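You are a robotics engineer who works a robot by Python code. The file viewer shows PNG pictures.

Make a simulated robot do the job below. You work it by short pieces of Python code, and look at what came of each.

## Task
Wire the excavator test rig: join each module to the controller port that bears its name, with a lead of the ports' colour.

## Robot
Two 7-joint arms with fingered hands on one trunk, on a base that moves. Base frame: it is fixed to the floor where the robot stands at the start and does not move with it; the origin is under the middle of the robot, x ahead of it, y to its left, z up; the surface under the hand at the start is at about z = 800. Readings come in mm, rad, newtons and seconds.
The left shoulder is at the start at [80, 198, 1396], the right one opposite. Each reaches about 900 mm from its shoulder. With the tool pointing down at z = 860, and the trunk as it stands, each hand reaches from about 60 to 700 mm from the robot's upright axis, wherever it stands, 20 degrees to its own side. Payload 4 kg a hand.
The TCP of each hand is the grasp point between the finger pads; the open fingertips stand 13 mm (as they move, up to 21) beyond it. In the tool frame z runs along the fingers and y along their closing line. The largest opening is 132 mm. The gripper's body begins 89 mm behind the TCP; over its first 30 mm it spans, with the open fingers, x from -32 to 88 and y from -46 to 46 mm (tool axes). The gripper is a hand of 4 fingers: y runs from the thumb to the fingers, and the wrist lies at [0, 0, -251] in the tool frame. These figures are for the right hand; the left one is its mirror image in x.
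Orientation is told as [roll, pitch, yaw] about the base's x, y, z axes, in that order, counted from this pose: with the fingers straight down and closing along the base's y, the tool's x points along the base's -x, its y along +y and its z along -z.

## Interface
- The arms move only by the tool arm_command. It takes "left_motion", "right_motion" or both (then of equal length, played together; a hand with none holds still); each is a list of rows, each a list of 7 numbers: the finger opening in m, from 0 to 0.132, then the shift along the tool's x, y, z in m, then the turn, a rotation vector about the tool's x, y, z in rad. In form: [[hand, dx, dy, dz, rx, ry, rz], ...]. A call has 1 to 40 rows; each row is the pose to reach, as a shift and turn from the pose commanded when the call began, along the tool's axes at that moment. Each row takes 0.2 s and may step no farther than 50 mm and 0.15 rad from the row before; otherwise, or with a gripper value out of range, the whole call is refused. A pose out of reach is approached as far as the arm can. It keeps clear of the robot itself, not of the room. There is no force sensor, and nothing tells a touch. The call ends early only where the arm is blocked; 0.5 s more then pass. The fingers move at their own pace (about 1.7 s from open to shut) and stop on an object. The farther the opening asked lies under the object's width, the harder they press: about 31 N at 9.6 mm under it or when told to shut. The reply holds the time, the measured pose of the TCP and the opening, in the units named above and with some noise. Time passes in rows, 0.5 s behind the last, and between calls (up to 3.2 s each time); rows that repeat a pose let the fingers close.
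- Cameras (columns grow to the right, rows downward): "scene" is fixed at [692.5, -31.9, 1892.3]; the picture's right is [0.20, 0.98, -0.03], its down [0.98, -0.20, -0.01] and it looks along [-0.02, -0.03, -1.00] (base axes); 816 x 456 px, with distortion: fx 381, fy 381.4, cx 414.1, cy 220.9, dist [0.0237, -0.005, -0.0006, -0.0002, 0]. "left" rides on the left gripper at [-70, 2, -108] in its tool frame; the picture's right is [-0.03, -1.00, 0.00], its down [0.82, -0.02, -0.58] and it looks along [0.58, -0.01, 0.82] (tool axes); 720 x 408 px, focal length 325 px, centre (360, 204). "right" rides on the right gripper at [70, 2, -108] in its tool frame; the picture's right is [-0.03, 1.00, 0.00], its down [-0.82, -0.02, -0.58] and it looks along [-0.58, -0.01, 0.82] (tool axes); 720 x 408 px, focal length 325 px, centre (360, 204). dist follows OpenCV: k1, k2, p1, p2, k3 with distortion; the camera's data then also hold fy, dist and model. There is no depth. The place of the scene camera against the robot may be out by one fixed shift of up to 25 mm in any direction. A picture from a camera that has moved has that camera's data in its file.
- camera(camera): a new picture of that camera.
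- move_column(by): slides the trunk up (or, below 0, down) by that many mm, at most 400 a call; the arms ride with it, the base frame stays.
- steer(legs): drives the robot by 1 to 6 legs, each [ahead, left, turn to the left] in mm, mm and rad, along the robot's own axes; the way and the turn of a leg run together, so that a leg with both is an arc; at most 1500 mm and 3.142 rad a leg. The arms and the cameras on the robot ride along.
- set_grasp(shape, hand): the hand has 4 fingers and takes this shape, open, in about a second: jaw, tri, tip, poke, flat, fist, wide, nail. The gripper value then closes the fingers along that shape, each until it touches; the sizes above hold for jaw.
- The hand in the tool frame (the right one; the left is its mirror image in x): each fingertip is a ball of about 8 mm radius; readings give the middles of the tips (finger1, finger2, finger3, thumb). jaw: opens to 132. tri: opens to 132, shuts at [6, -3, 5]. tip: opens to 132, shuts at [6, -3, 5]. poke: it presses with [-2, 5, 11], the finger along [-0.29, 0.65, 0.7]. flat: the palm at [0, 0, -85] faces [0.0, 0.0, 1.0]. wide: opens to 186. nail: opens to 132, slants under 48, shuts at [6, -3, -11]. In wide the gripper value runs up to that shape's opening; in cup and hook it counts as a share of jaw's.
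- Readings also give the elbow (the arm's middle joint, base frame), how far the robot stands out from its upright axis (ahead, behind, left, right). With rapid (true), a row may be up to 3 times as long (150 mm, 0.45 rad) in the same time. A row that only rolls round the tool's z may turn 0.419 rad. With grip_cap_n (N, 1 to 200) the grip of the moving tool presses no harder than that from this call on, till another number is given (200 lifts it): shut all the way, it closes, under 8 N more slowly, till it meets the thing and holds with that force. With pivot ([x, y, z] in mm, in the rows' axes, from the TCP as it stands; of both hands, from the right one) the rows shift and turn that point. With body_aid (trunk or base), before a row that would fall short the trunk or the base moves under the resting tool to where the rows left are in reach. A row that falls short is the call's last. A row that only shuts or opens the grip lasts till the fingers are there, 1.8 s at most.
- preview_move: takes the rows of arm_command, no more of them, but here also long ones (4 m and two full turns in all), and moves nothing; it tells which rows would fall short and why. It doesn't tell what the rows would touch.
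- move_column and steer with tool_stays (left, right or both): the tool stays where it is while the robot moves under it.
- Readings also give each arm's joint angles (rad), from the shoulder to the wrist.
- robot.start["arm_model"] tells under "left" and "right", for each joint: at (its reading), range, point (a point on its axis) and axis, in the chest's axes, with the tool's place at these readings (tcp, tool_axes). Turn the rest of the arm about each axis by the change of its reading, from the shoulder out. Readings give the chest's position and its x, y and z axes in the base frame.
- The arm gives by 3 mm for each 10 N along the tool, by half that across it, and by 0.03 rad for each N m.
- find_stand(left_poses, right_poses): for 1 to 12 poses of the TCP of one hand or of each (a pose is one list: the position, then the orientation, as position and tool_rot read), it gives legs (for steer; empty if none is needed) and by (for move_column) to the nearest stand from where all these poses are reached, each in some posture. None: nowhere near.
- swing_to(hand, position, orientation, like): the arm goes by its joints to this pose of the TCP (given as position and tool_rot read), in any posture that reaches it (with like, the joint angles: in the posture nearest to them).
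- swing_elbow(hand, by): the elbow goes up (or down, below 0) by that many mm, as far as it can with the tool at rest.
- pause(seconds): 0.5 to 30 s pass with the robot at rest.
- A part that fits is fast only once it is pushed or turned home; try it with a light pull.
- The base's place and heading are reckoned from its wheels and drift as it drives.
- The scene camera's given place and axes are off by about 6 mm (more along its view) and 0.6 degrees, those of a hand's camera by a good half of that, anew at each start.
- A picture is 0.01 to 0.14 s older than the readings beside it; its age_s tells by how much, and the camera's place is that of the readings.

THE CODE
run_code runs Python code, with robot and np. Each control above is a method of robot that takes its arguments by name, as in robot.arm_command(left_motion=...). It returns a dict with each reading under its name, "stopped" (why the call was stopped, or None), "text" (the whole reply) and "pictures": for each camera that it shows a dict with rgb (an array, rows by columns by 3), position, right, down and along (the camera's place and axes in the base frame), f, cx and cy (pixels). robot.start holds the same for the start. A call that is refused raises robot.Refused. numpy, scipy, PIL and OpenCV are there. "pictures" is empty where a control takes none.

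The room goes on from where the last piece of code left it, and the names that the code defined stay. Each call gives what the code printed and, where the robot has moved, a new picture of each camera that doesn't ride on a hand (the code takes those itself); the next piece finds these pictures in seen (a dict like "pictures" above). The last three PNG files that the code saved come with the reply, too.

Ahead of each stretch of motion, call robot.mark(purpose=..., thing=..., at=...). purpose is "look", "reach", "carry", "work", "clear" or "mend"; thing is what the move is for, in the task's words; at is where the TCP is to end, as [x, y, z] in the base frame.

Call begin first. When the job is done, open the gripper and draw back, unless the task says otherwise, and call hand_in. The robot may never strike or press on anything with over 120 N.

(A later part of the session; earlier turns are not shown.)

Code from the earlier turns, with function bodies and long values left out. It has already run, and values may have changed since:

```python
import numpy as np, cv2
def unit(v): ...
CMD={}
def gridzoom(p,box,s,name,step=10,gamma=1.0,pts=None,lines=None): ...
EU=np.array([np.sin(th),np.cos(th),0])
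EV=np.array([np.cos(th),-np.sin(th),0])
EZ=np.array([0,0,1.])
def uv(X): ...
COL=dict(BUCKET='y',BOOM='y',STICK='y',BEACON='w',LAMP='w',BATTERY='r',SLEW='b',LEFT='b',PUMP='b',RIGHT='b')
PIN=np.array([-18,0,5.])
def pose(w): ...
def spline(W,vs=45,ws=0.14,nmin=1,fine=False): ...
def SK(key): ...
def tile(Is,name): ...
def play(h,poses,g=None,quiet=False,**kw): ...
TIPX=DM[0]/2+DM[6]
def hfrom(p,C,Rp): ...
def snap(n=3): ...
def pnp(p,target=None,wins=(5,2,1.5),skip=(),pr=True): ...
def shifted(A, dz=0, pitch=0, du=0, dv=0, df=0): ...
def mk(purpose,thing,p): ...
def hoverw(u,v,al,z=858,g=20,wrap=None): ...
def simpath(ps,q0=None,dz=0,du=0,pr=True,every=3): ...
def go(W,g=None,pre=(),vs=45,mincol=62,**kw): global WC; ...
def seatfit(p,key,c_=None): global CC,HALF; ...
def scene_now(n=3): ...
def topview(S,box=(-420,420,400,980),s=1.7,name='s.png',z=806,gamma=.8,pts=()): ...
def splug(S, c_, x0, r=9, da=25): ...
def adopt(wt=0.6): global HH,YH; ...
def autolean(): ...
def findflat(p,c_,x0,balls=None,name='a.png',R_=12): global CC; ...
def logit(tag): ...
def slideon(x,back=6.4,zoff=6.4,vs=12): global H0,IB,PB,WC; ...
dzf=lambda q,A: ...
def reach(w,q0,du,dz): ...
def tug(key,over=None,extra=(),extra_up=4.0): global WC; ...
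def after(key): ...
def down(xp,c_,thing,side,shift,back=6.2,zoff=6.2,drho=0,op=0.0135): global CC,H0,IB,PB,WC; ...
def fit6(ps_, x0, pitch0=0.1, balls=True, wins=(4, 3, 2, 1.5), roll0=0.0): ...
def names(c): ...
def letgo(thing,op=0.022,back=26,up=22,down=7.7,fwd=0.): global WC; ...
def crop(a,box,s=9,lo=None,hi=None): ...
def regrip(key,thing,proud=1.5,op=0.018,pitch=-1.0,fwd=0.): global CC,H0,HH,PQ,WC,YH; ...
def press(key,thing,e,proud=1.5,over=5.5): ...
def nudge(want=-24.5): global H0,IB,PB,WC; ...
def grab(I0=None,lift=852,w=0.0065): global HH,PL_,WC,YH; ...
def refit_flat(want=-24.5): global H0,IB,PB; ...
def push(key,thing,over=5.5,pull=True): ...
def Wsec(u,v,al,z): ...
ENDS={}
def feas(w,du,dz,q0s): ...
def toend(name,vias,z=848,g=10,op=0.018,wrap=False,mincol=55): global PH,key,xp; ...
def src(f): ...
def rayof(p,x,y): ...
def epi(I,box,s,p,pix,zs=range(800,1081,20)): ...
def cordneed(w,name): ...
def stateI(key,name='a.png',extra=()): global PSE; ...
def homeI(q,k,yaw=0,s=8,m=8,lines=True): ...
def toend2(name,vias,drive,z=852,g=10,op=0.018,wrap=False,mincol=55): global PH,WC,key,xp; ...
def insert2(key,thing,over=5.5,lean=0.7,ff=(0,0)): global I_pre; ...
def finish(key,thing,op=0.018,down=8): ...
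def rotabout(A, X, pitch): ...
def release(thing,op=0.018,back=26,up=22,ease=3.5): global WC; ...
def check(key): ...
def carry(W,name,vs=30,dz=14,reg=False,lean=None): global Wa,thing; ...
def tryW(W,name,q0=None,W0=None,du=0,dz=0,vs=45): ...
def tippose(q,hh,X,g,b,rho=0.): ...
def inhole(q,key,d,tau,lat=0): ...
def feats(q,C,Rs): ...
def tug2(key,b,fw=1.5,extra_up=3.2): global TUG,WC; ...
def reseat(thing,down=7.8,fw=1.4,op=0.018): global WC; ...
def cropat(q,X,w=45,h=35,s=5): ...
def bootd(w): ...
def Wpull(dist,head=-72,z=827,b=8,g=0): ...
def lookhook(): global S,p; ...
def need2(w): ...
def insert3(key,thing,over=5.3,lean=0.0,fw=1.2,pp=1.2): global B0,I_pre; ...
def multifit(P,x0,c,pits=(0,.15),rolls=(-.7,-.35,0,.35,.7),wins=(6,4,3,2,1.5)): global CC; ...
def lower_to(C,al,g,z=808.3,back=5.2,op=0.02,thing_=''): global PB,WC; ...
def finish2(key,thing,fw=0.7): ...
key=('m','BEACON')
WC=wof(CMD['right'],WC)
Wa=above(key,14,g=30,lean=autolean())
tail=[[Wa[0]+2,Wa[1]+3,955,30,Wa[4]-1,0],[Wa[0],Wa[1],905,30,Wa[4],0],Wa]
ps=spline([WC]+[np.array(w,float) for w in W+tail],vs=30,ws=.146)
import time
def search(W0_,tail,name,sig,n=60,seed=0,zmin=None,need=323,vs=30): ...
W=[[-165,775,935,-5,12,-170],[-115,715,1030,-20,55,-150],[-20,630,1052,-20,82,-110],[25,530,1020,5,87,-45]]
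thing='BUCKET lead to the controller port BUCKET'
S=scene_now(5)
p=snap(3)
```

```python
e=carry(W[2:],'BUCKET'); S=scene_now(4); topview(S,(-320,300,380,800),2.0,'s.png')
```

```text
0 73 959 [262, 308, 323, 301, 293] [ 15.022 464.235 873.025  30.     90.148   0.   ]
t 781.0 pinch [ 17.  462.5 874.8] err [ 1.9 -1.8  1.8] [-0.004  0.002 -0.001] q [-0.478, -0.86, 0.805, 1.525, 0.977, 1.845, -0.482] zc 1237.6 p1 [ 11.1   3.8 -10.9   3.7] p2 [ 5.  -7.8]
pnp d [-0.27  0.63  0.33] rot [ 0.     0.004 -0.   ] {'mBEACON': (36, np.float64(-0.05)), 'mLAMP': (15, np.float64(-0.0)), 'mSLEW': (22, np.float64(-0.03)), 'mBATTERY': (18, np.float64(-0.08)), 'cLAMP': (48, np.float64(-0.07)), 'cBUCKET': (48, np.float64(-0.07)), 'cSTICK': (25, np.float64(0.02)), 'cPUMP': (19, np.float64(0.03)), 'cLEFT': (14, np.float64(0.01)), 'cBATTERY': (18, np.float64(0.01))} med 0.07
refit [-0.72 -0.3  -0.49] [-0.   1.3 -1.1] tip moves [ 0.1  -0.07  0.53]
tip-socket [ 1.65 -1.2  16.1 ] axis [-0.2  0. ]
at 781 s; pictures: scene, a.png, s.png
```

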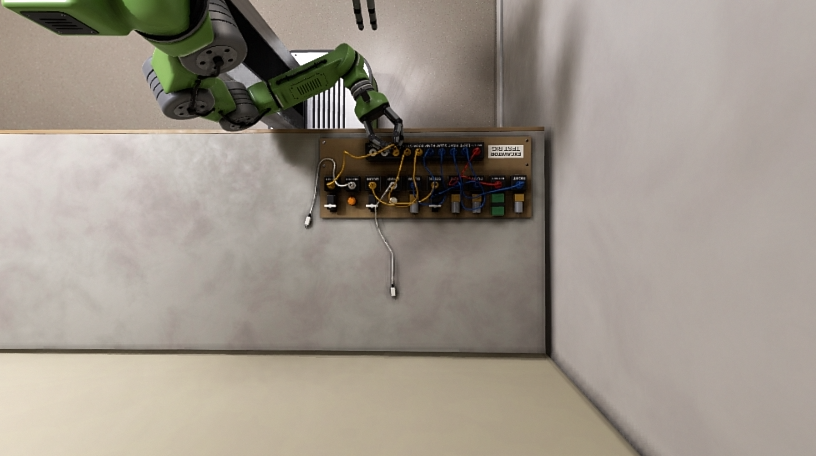

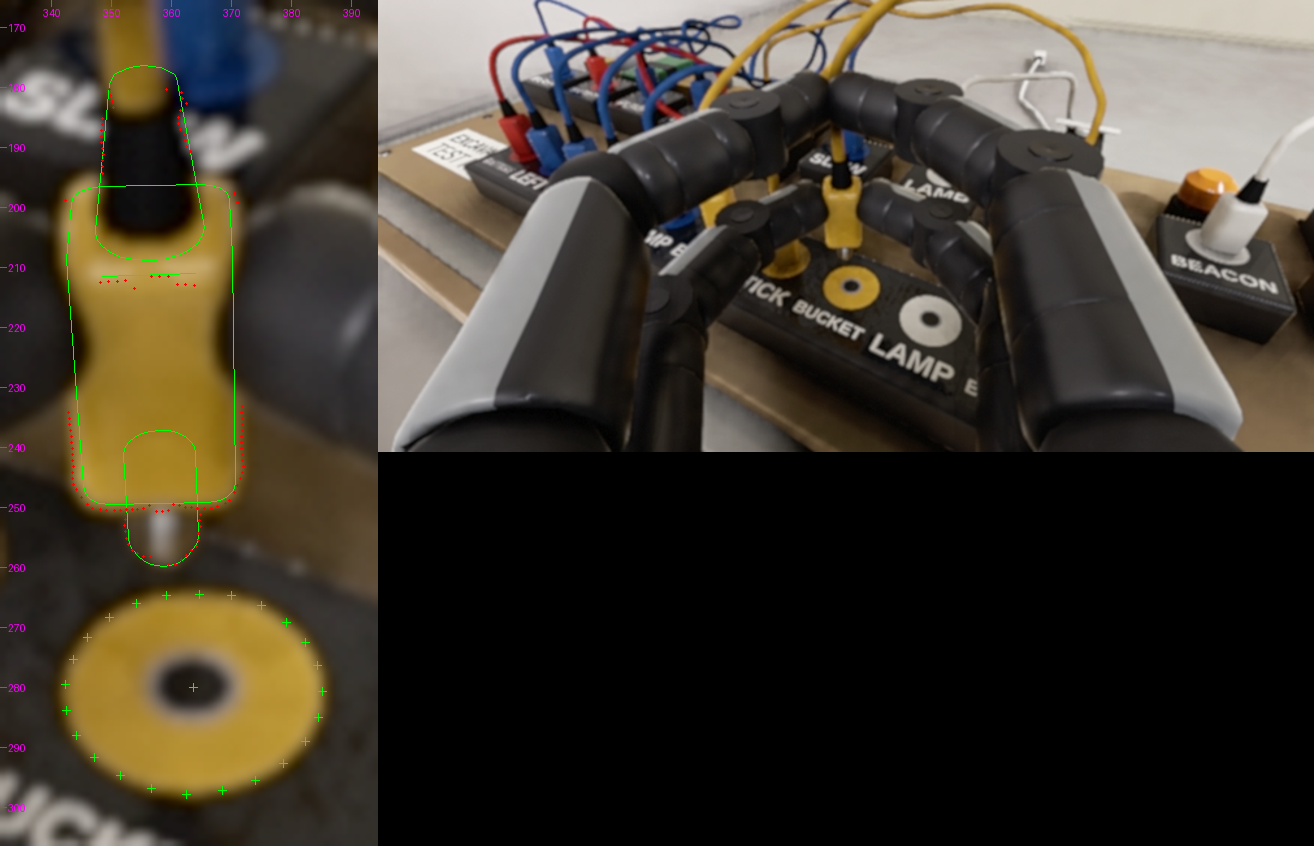

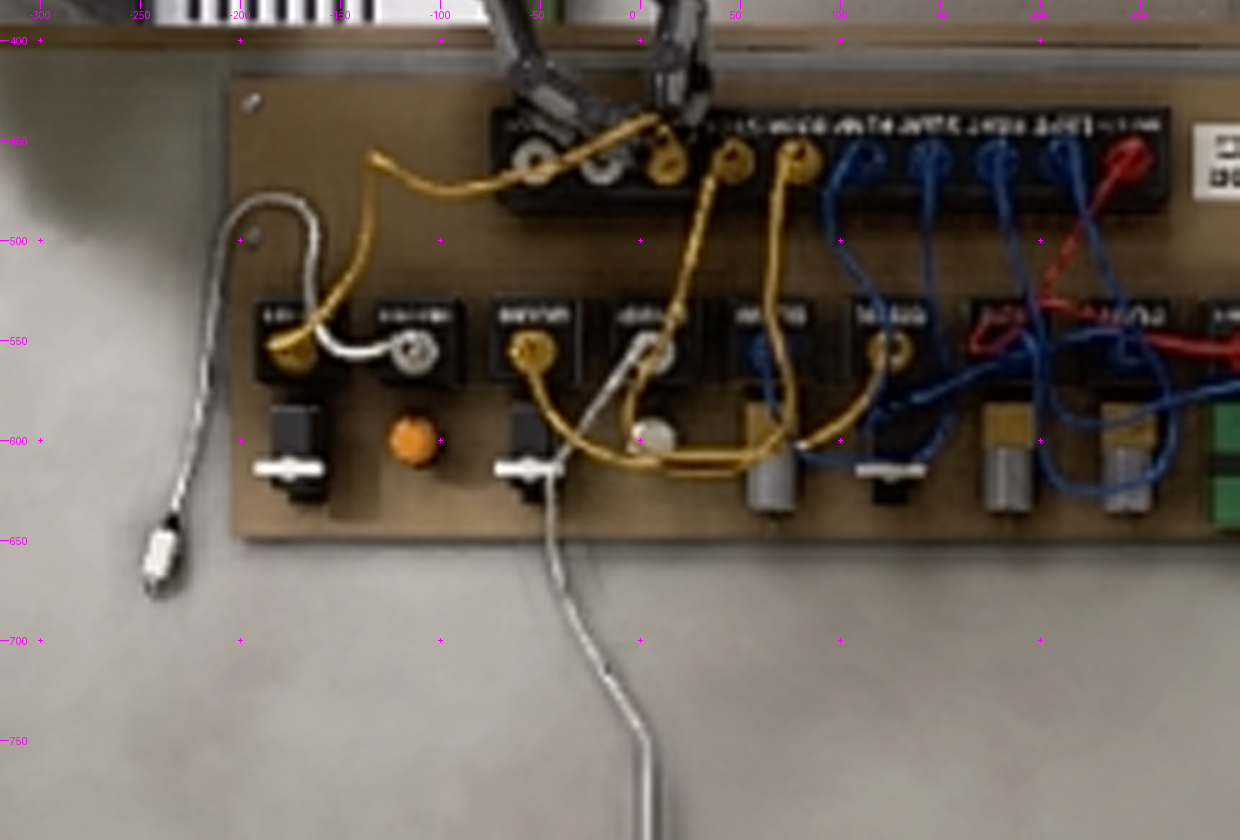

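```python
adopt(0.5); co=insert3(key,thing,over=5.3,lean=0.3,fw=1.1,pp=1.2)
```

```text
t 781.9 pinch [ 14.5 463.9 859.6] err [ 1.2 -1.8  0.2] [-0.006  0.002 -0.001] q [-0.476, -0.852, 0.785, 1.508, 0.993, 1.841, -0.45] zc 1237.6 p1 [ 11.1   3.8 -10.9   3.7] p2 [ 5.  -7.8]
pnp d [-0.46  0.68  1.47] rot [0.001 0.004 0.001] {'mBEACON': (37, np.float64(-0.06)), 'cLAMP': (35, np.float64(-0.06)), 'cBUCKET': (40, np.float64(-0.08)), 'cBOOM': (29, np.float64(-0.05)), 'cLEFT': (16, np.float64(0.01)), 'cBATTERY': (19, np.float64(-0.02))} med 0.09
tip-socket [-0.93 -0.02  2.08] axis [-0.2 -0.2]
t 783.7 pinch [ 15.7 463.9 849.4] err [ 0.9 -2.9  6.3] [-0.003  0.012 -0.004] q [-0.464, -0.829, 0.77, 1.48, 1.012, 1.819, -0.422] zc 1237.3 p1 [ 11.1   3.8 -10.7   4.3] p2 [ 2.  -9.5]
tip if no slip [ 0.41  0.01 -8.94] centre off [ 0.62  0.3  -0.04] pinch off [-0.45 -1.55 17.38]  boot -0.01 front 1.55
at 784 s; pictures: scene, a.png
```

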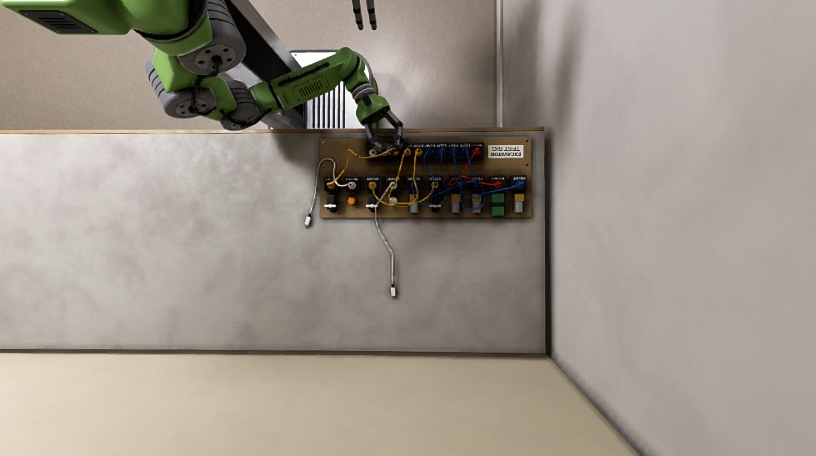

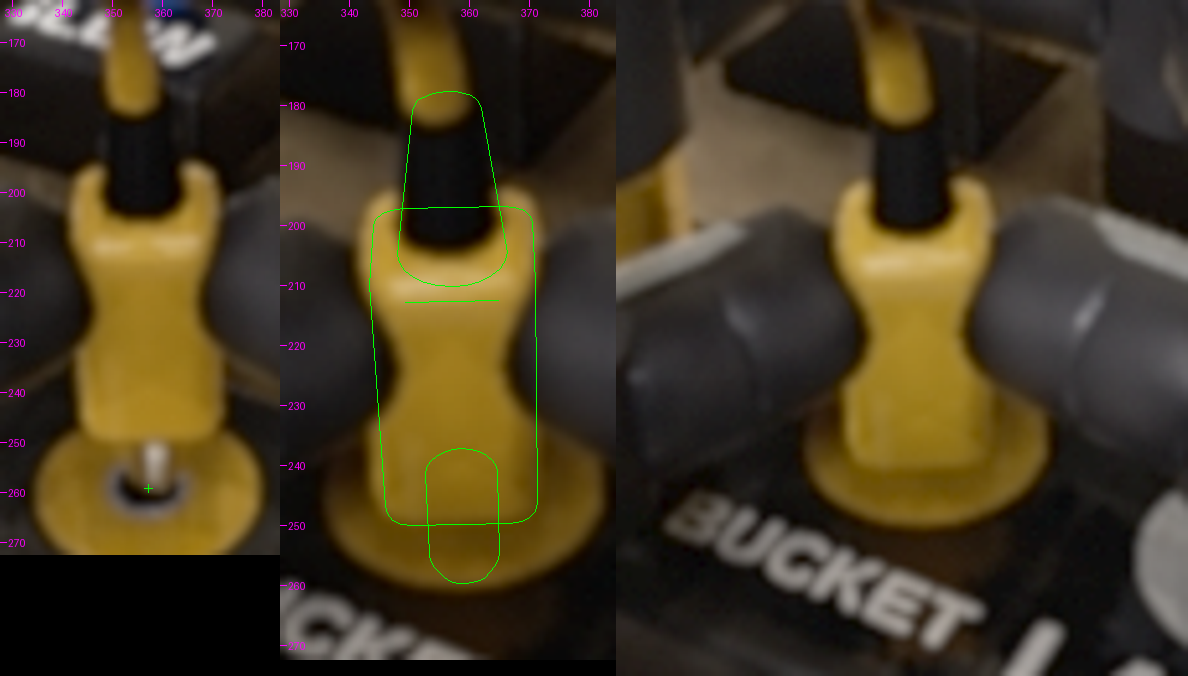

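```python
S=finish2(key,thing,1.1)
```

```text
t 784.8 pinch [ 15.4 464.4 850.3] err [ 1.3 -1.1 -1.3] [-0.003 -0.005 -0.002] q [-0.464, -0.843, 0.78, 1.499, 1.026, 1.82, -0.436] zc 1235.6 p1 [ 11.1   5.  -11.3   5.3] p2 [ 3.1 -9.5]
push gave 5.4, pull gives -1.5, hand rose 1.7
t 788.0 pinch [  2.3 440.5 871.2] err [ 1.  -2.9  2.2] [-0.002  0.002 -0.002] q [-0.597, -0.892, 0.834, 1.557, 0.972, 2.002, -0.586] zc 1236.1 p1 [ 17.    5.3 -17.4   4.9] p2 [ 17.5 -16.9]
free plug: boot 1.58 front -2.10
at 788 s; pictures: scene, a.png, s.png
```

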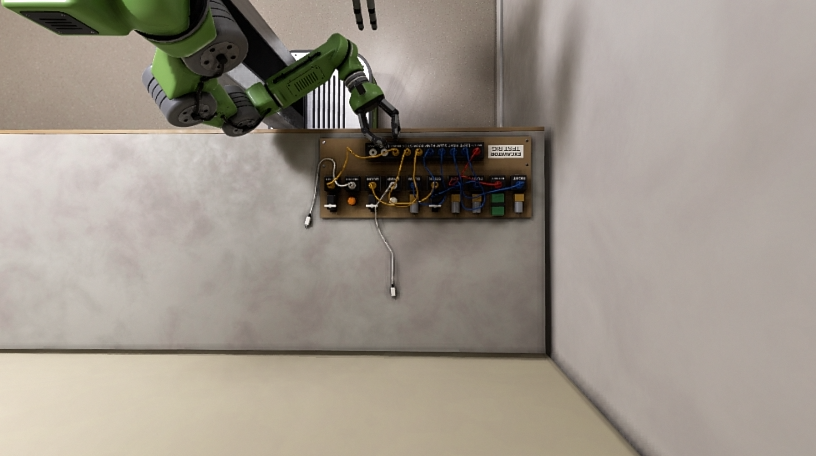

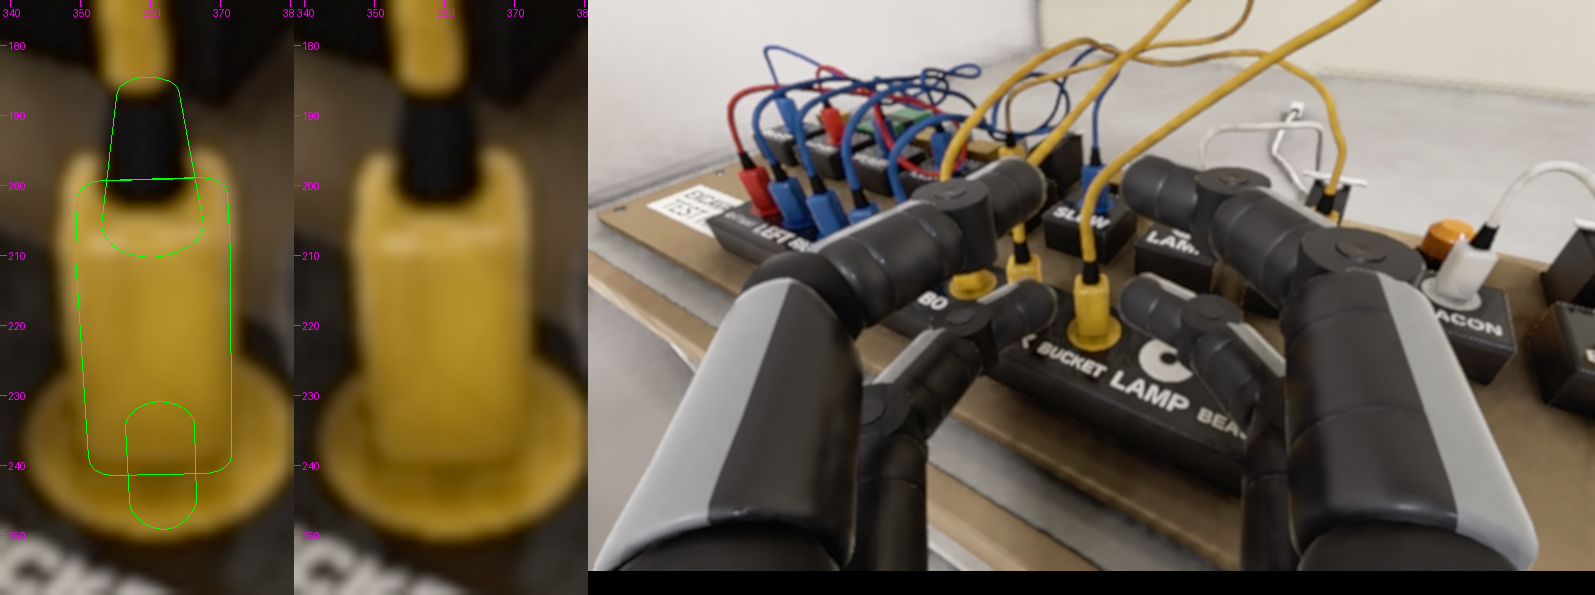

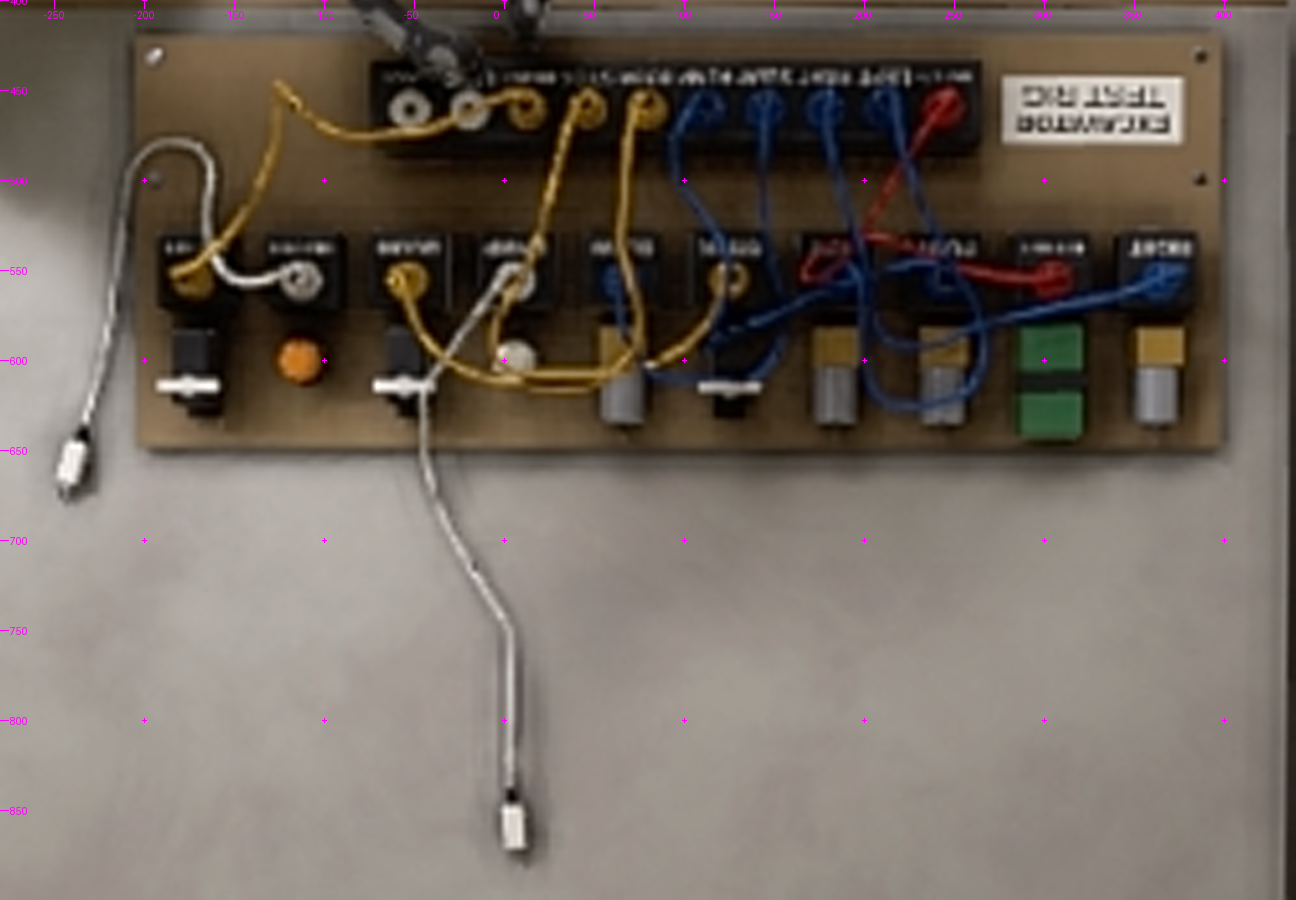

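```python
thing='BUCKET lead in the controller port BUCKET'
e=regrip(key,thing,proud=1.3,op=0.017,pitch=-1.0)
p=snap(6); q=seatfit(p,key)[0]; print(WC, after(key) and '')
tile([homeI(q,key,30,s=7,m=10),homeI(q,key,30,s=7,m=10,lines=False),gridzoom(p,(200,100,520,330),3,None,step=0,gamma=.7)],'a.png')
```

```text
t 789.0 pinch [ 17.3 465.2 848.5] err [ 3.5 -1.9  0.3] [-0.003 -0.003  0.001] q [-0.461, -0.838, 0.773, 1.501, 1.038, 1.812, -0.433] zc 1236.2 p1 [ 17.    5.3 -17.4   4.9] p2 [ 15.7 -16.2]
off [ 0.94  0.26 -1.57]
free plug: boot 1.59 front 2.55
[ 13.815 467.124 848.177  30.006  87.539  -0.192]
at 789 s; pictures: scene, a.png
```

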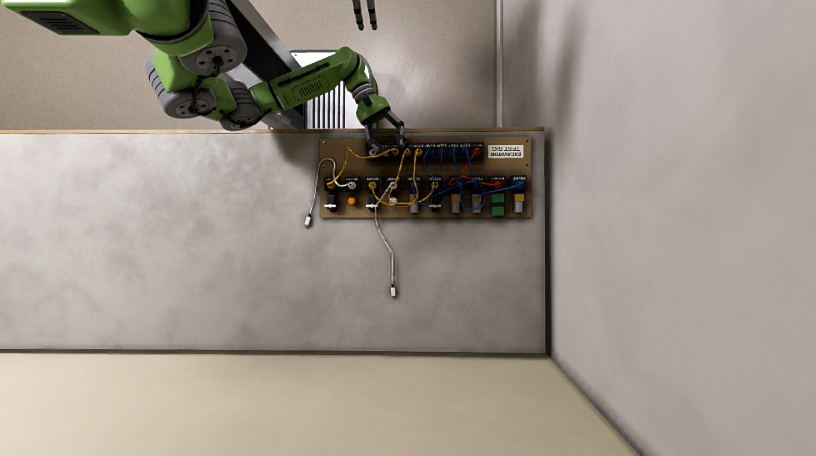

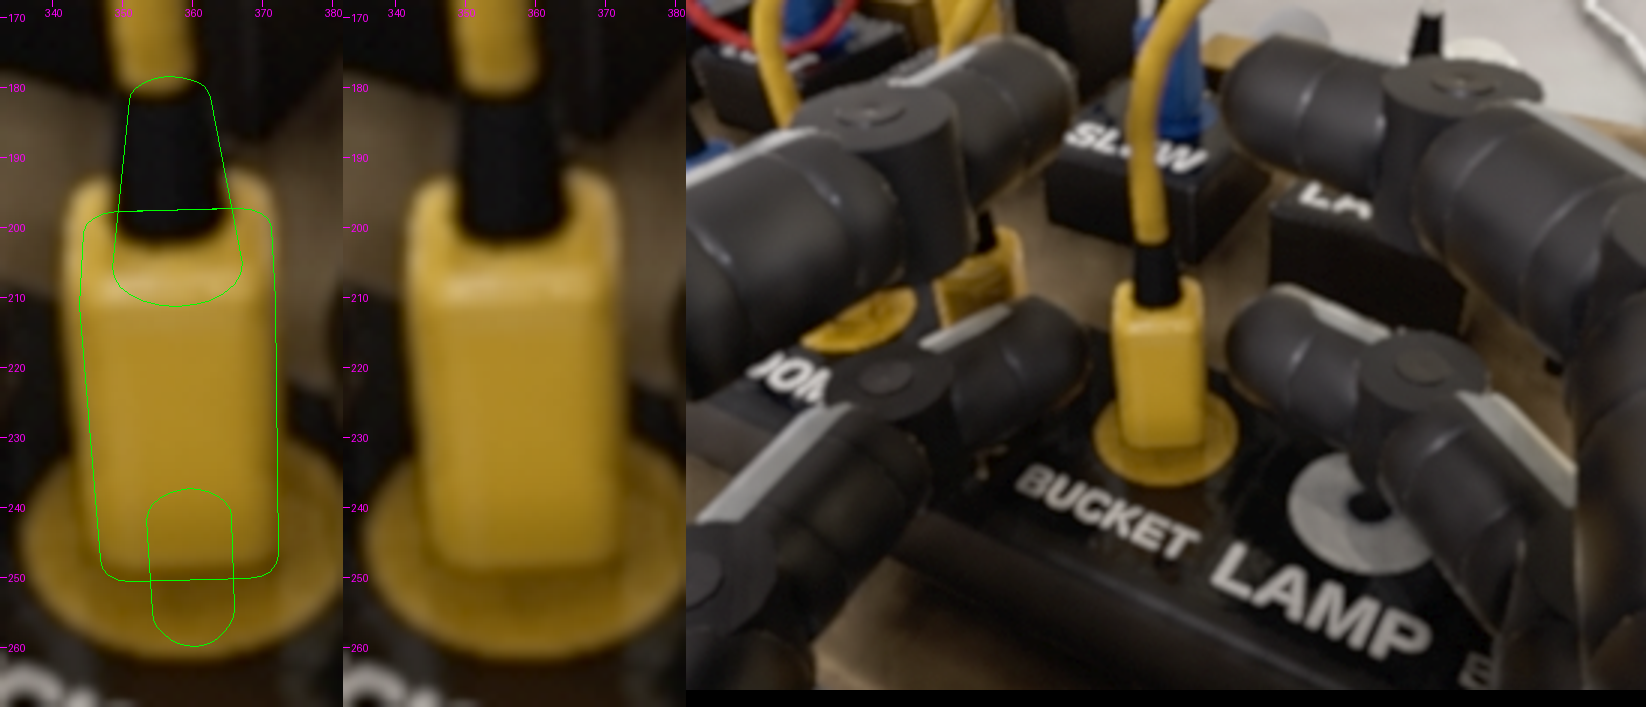

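```python
A=shifted(CMD['right'],1.2,0,-0.4,-0.2); mk('work',thing,shifted(A,-7.8)[0])
play('right',[A,A,A],0.002,grip_cap_n=12,quiet=True)
p=snap(5); q0_=seatfit(p,key)[0]; B0=dzf(q0_,CMD['right']); I_pre=homeI(q0_,key,30,s=6,m=12); pT,RT=q0_['tool']; print('B0',B0,'pinch',uv(pT+RT@PIN-SK(key)))
yv=unit(RT[:,1]*[1,1,0]); Rs=np.stack([-EZ,yv,np.cross(-EZ,yv)],1); HH=hfrom(q0_,SK(key)+EZ*(TIPX-8.9+1.4),Rs); H0=HH.copy(); YH=np.zeros(6); CC=COL['BUCKET']
play('right',[shifted(A,-8.0*t,pp,df=.8*t) for t,pp in((.1,0),(.4,.4),(.7,.8),(1,1.2))],0.002,grip_cap_n=200)
co=stateI(key,extra=[I_pre])
```

```text
B0 1.5920092398447423 pinch [ 0.118 -1.302 18.25 ]
t 791.2 pinch [ 17.1 465.4 848.5] err [ 3.1 -2.3  7. ] [-0.001  0.011  0.003] q [-0.456, -0.84, 0.775, 1.506, 1.052, 1.799, -0.429] zc 1236.4 p1 [11.2  5.1 -8.6  3. ] p2 [ 6.8 -2. ]
tip if no slip [ 0.11 -0.11 -8.69] centre off [0.12 0.05 0.2 ] pinch off [ 0.24 -1.21 17.07]  boot -0.20 front 1.50
at 791 s; pictures: scene, a.png
```

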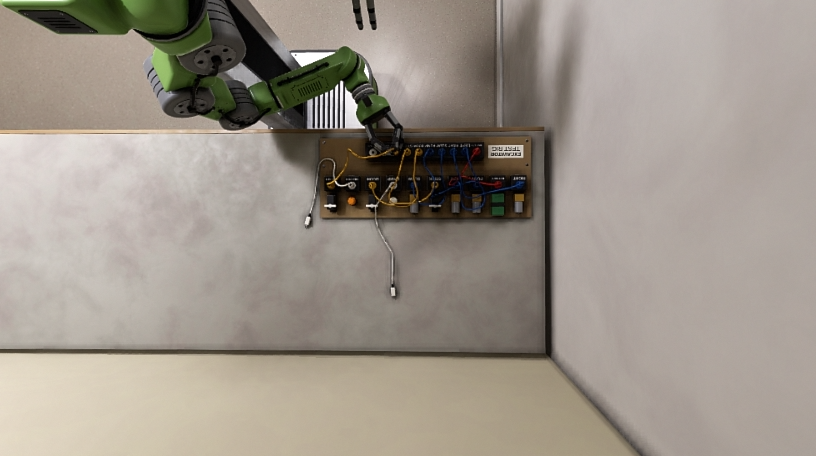

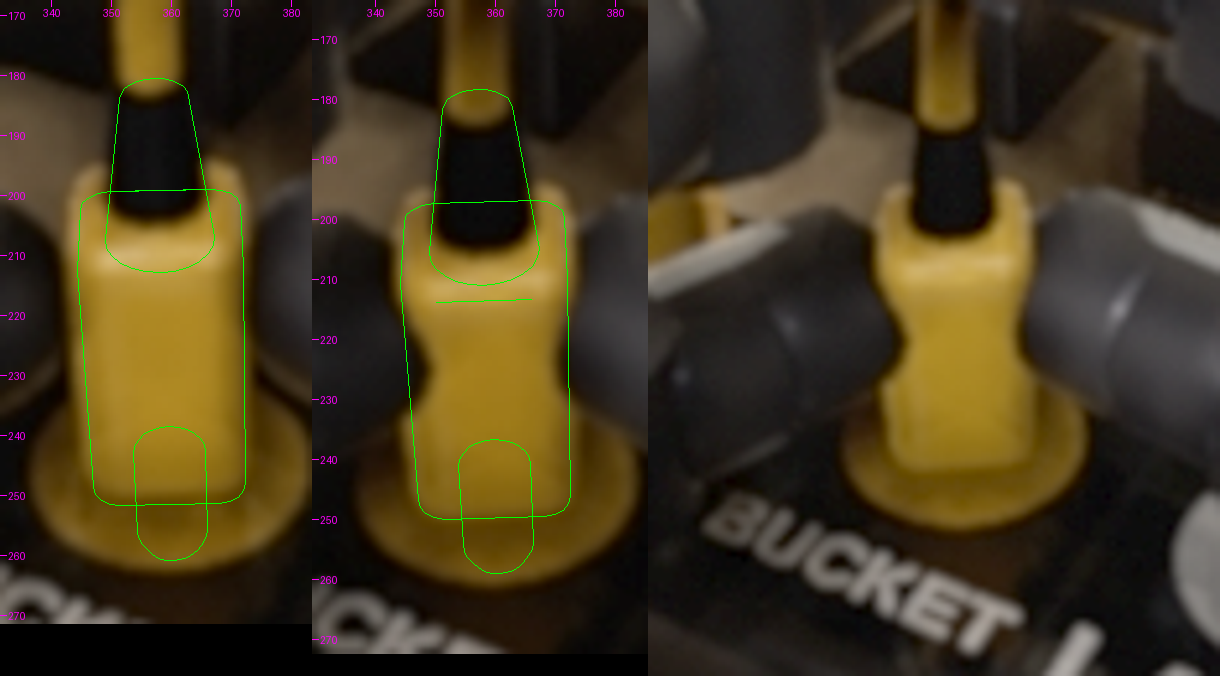

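```python
release(thing,op=0.018,back=26,up=22,ease=3.5); S=check(key)
```

```text
t 793.0 pinch [  3.5 442.  867.3] err [ 2.7 -3.2  0.4] [ 0.001  0.    -0.003] q [-0.581, -0.902, 0.838, 1.578, 1.016, 1.976, -0.586] zc 1236.6 p1 [ 17.    4.6 -16.4   4.6] p2 [ 17.2 -17. ]
free plug: boot 0.06 front 1.65
at 793 s; pictures: scene, a.png, s.png
```

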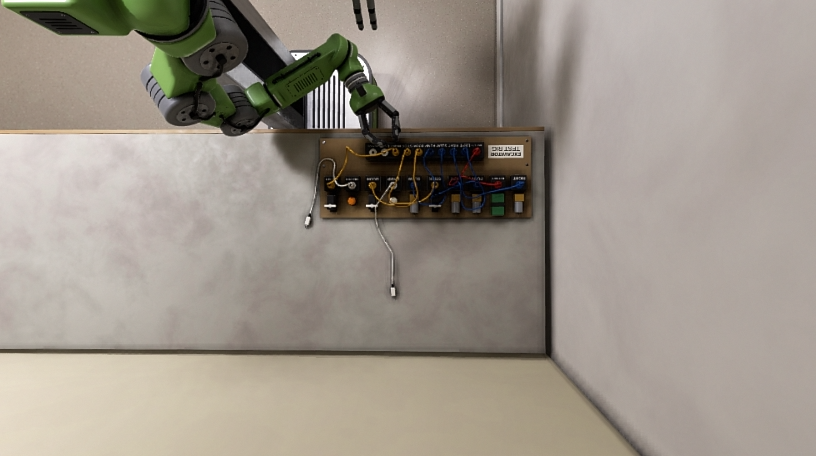

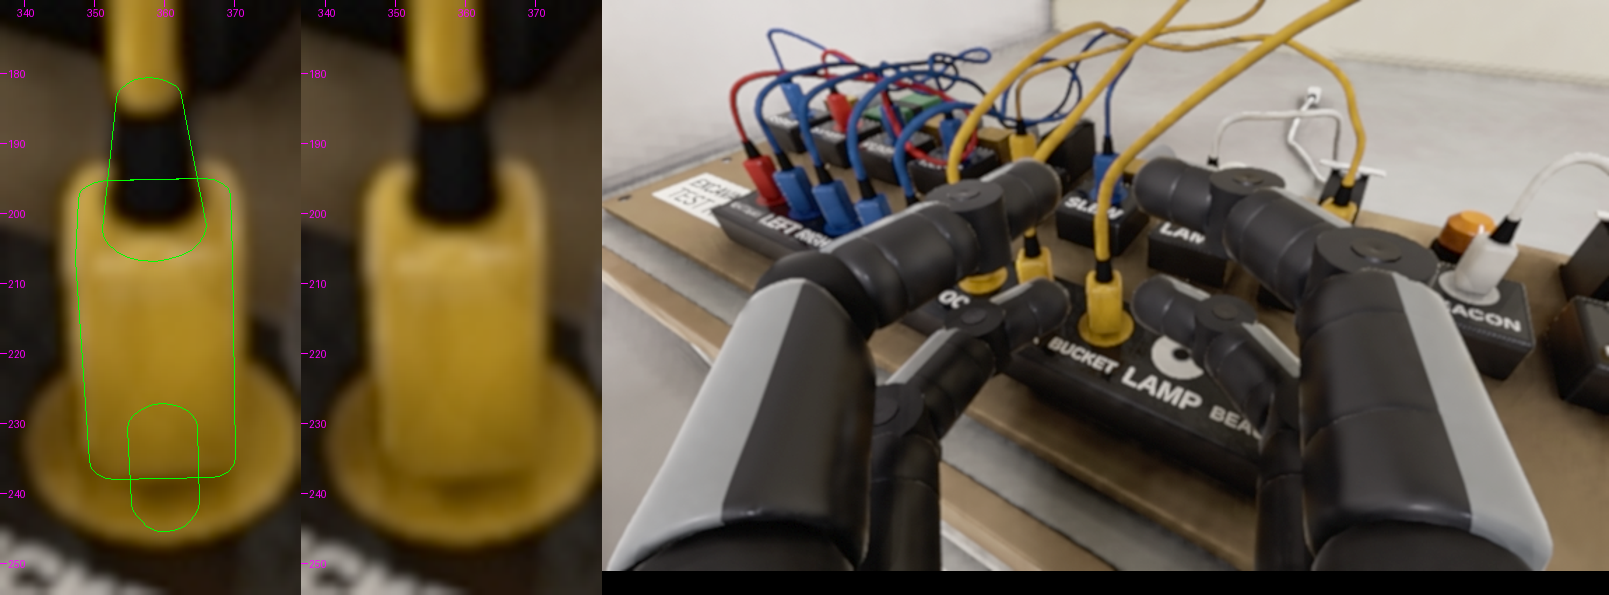

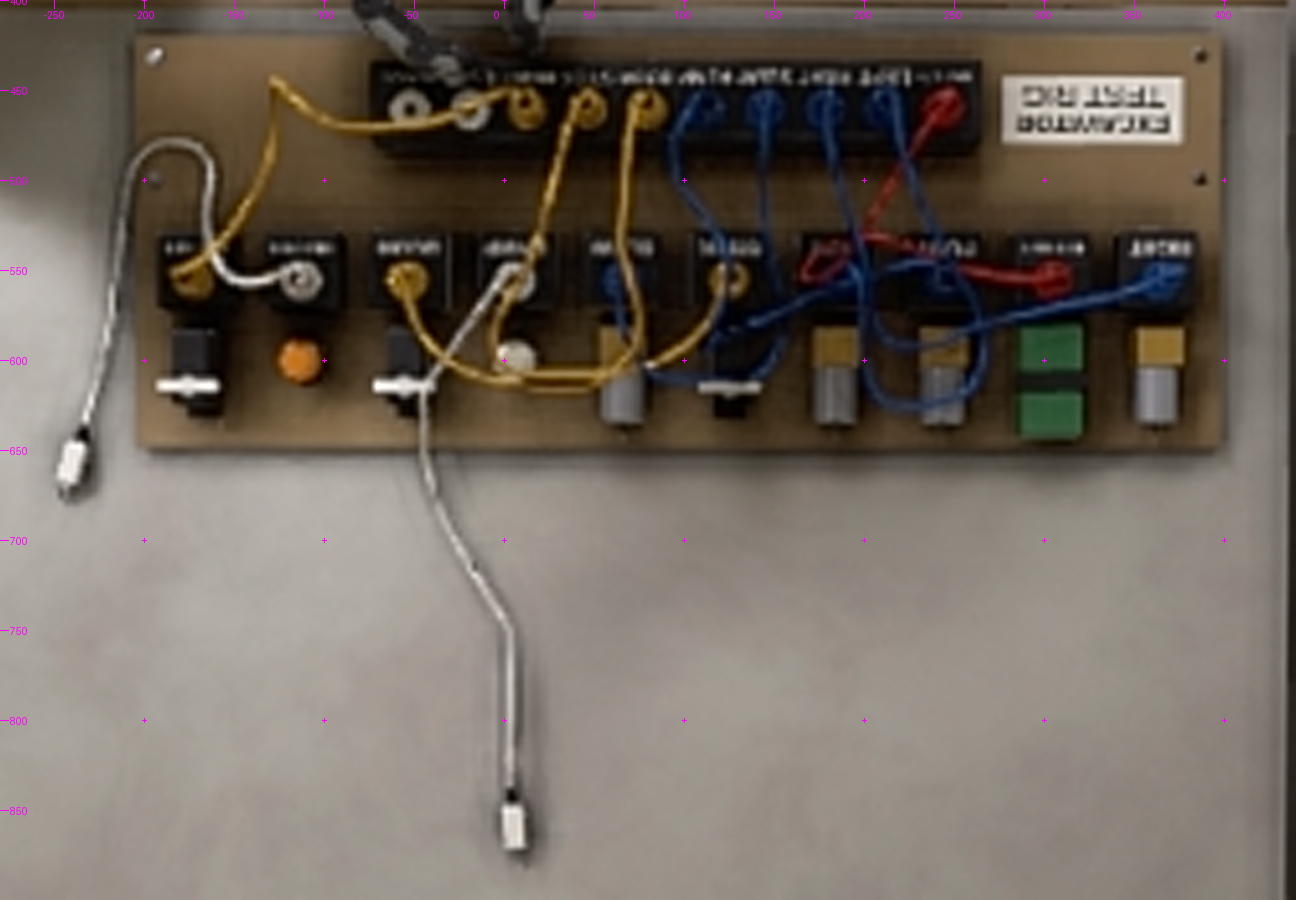

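```python
print(uv(np.array(S['position'])))
PA=snap(6); tile([gridzoom(PA,(0,0,720,408),2.4,None,step=40,gamma=.7)],'a.png'); topview(S,(-260,160,400,700),4,'s.png')
```

```text
[  90.631  682.662 1894.295]
at 793 s; pictures: a.png, s.png
```

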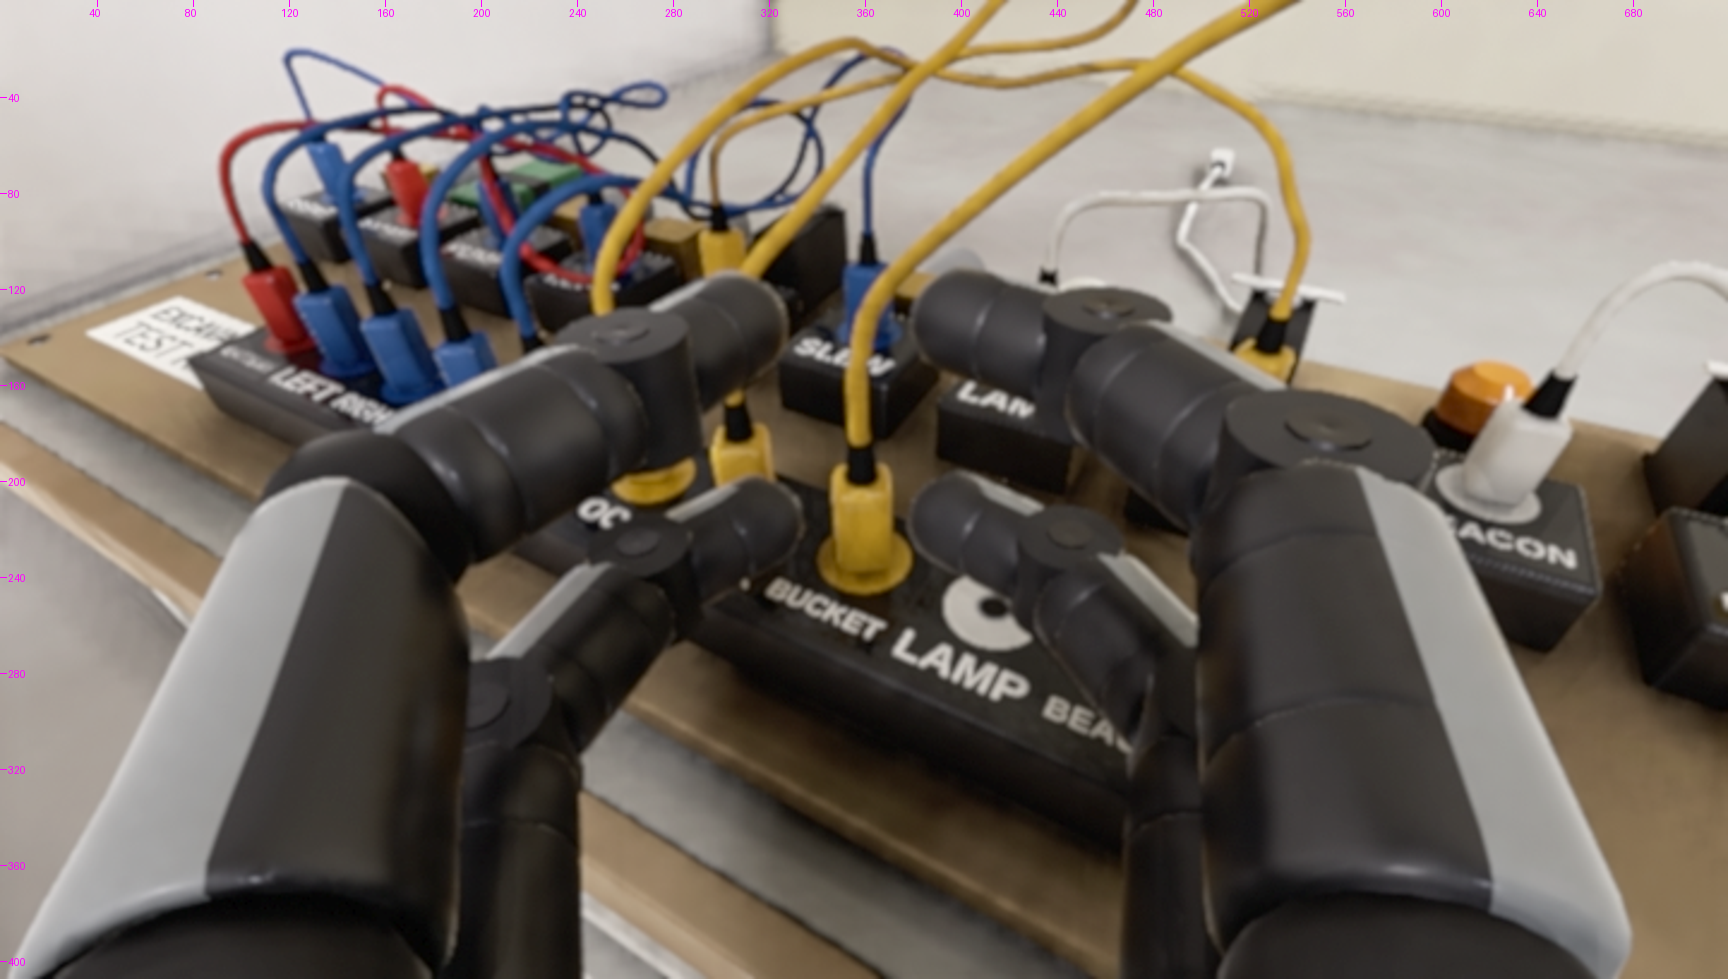

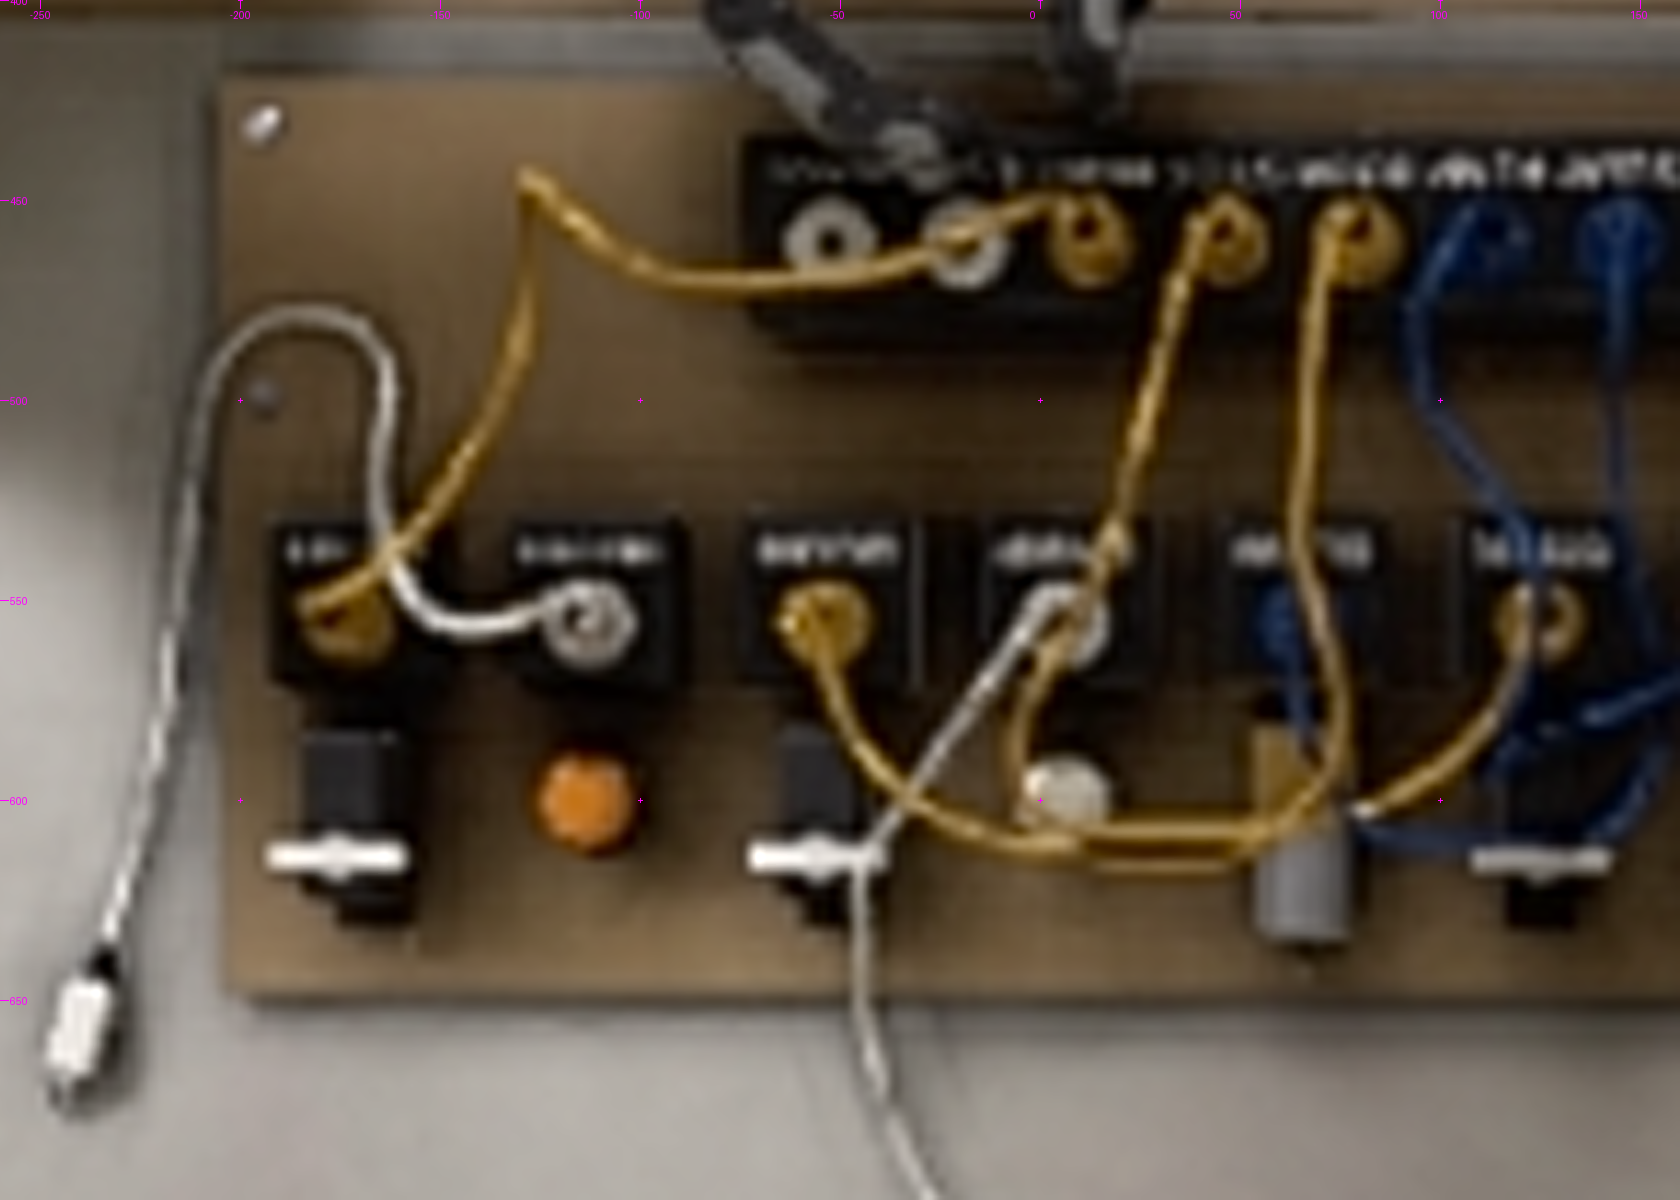

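```python
SCP=np.array(S['position'])
def meet(p,pix,poly):
    poly=np.array(poly,float); d_=np.r_[0,np.cumsum(np.linalg.norm(np.diff(poly,axis=0),axis=1))]; s_=np.arange(0,d_[-1],.5); PP=np.c_[np.interp(s_,d_,poly[:,0]),np.interp(s_,d_,poly[:,1])]
    for x,y in pix:
        o,d=rayof(p,x,y); t=np.arange(40,600,.5); X=o+t[:,None]*d; Y=SCP+(X-SCP)*((806-SCP[2])/(X[:,2]-SCP[2]))[:,None]; Q=np.c_[Y@EU,Y@EV]
        D_=np.linalg.norm(Q[:,None]-PP[None],axis=2); i,j=np.unravel_index(D_.argmin(),D_.shape); print((x,y),uv(X[i]).round(),'miss %.1f s %.0f'%(D_.min(),s_[j]))
PAq=pnp(PA,key,pr=False)
print('BUCKET'); meet(PAq,[(357,160),(368,118),(400,88),(440,58),(480,33),(535,0)],[(12,455),(0,451),(-20,460),(-50,469),(-80,470),(-105,463),(-128,445)])
print('STICK'); meet(PAq,[(320,105),(350,65),(380,35),(415,0)],[(42,455),(35,475),(25,510),(17,537),(5,560),(-5,585)])
print('BOOM'); meet(PAq,[(535,125),(540,95),(530,55),(500,33),(470,27),(420,33)],[(-57,557),(-50,575),(-35,598),(-10,610),(10,614),(40,616),(60,607)])
print('LAMP'); meet(PAq,[(437,105),(450,83),(490,80),(522,82),(526,105),(512,127),(493,100)],[(3,550),(-10,567),(-30,597),(-42,612),(-45,630),(-43,660),(-28,697),(3,750),(3,838)])
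```

```text
BUCKET
(357, 160) [ 18. 469. 878.] miss 0.9 s 0
(368, 118) [ 13. 472. 899.] miss 0.3 s 6
(400, 88) [  1. 477. 912.] miss 0.1 s 22
(440, 58) [-11. 485. 923.] miss 0.3 s 38
(480, 33) [-23. 490. 931.] miss 0.1 s 53
(535, 0) [-37. 495. 941.] miss 0.3 s 72
STICK
(320, 105) [ 44. 479. 896.] miss 0.1 s 6
(350, 65) [ 39. 500. 909.] miss 0.2 s 28
(380, 35) [ 33. 522. 918.] miss 0.2 s 51
(415, 0) [ 27. 550. 930.] miss 0.2 s 81
BOOM
(535, 125) [-50. 564. 868.] miss 1.2 s 0
(540, 95) [-47. 566. 885.] miss 0.8 s 0
(530, 55) [-34. 590. 899.] miss 0.1 s 27
(500, 33) [-11. 612. 904.] miss 0.2 s 63
(470, 27) [ 12. 619. 905.] miss 0.2 s 88
(420, 33) [ 49. 620. 897.] miss 0.1 s 130
LAMP
(437, 105) [  9. 558. 872.] miss 1.3 s 0
(450, 83) [  5. 565. 884.] miss 0.1 s 8
(490, 80) [-14. 592. 880.] miss 0.1 s 43
(522, 82) [-27. 687. 849.] miss 0.1 s 154
(526, 105) [-37. 665. 838.] miss 0.2 s 130
(512, 127) [-30. 694. 802.] miss 0.0 s 162
(493, 100) [  3. 755. 801.] miss 0.0 s 230
at 793 s; pictures: none, as the robot has not moved
```

```python
ENDS['LAMP']=splug(S,COL['LAMP'],np.array([6,858,5.]),8,15); print(ENDS['LAMP'],WC)
for gh in (0,10,20):
  for g2 in (-5,5):
    Wh=hoverw(*ENDS['LAMP'],z=850,g=gh,wrap=False)
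    vias=[[2,438,940,24,84,0],[15,475,1020,10,78,.06],[20,615,1025,g2,55,.35],[10,775,935,(gh+g2)/2,20,.78]]
    path=[list(v_[:5])+[Wh[5]*v_[5]] for v_ in vias]+[Wh]; Wd=Wh.copy(); Wd[2]=808
    print(gh,g2,Wh.round(),tryW(path,'LAMP')[:5],tryW(path+[Wd],'LAMP')[:5])
```

```text
[  5. 859.   5.] [  0.812 445.102 866.877  30.015  84.839  -0.193]
0 -5 [   4.  852.  850.    0.    0. -175.] (np.int64(0), 70, 965, 28, array([1.04, 0.87, 0.  , 1.  , 2.23, 2.4 , 1.1 ])) (np.int64(0), 70, 965, 29, array([ 1.04,  0.89, -0.1 ,  0.97,  2.36,  2.21,  1.23]))
0 5 [   4.  852.  850.    0.    0. -175.] (np.int64(0), 60, 965, 28, array([1.04, 0.83, 0.1 , 0.94, 2.25, 2.38, 1.11])) (np.int64(0), 60, 965, 29, array([ 1.04,  0.86, -0.02,  0.92,  2.36,  2.2 ,  1.23]))
10 -5 [   4.  852.  850.   10.    0. -185.] (np.int64(0), 70, 965, 28, array([1.04, 0.87, 0.01, 1.  , 2.23, 2.4 , 1.1 ])) (np.int64(0), 70, 965, 29, array([ 1.04,  0.89, -0.09,  0.97,  2.36,  2.21,  1.23]))
10 5 [   4.  852.  850.   10.    0. -185.] (np.int64(0), 61, 965, 28, array([1.04, 0.83, 0.11, 0.93, 2.25, 2.38, 1.12])) (np.int64(0), 61, 965, 29, array([ 1.04,  0.85, -0.01,  0.92,  2.36,  2.2 ,  1.23]))
20 -5 [   4.  852.  850.   20.    0. -195.] (np.int64(0), 71, 965, 28, array([1.04, 0.86, 0.02, 0.99, 2.23, 2.4 , 1.1 ])) (np.int64(0), 71, 965, 29, array([ 1.04,  0.88, -0.08,  0.96,  2.36,  2.21,  1.23]))
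20 5 [   4.  852.  850.   20.    0. -195.] (np.int64(0), 61, 965, 28, array([1.04, 0.82, 0.12, 0.93, 2.25, 2.38, 1.12])) (np.int64(0), 61, 965, 30, array([1.04, 0.85, 0.  , 0.91, 2.37, 2.2 , 1.23]))
at 793 s; pictures: none, as the robot has not moved
```

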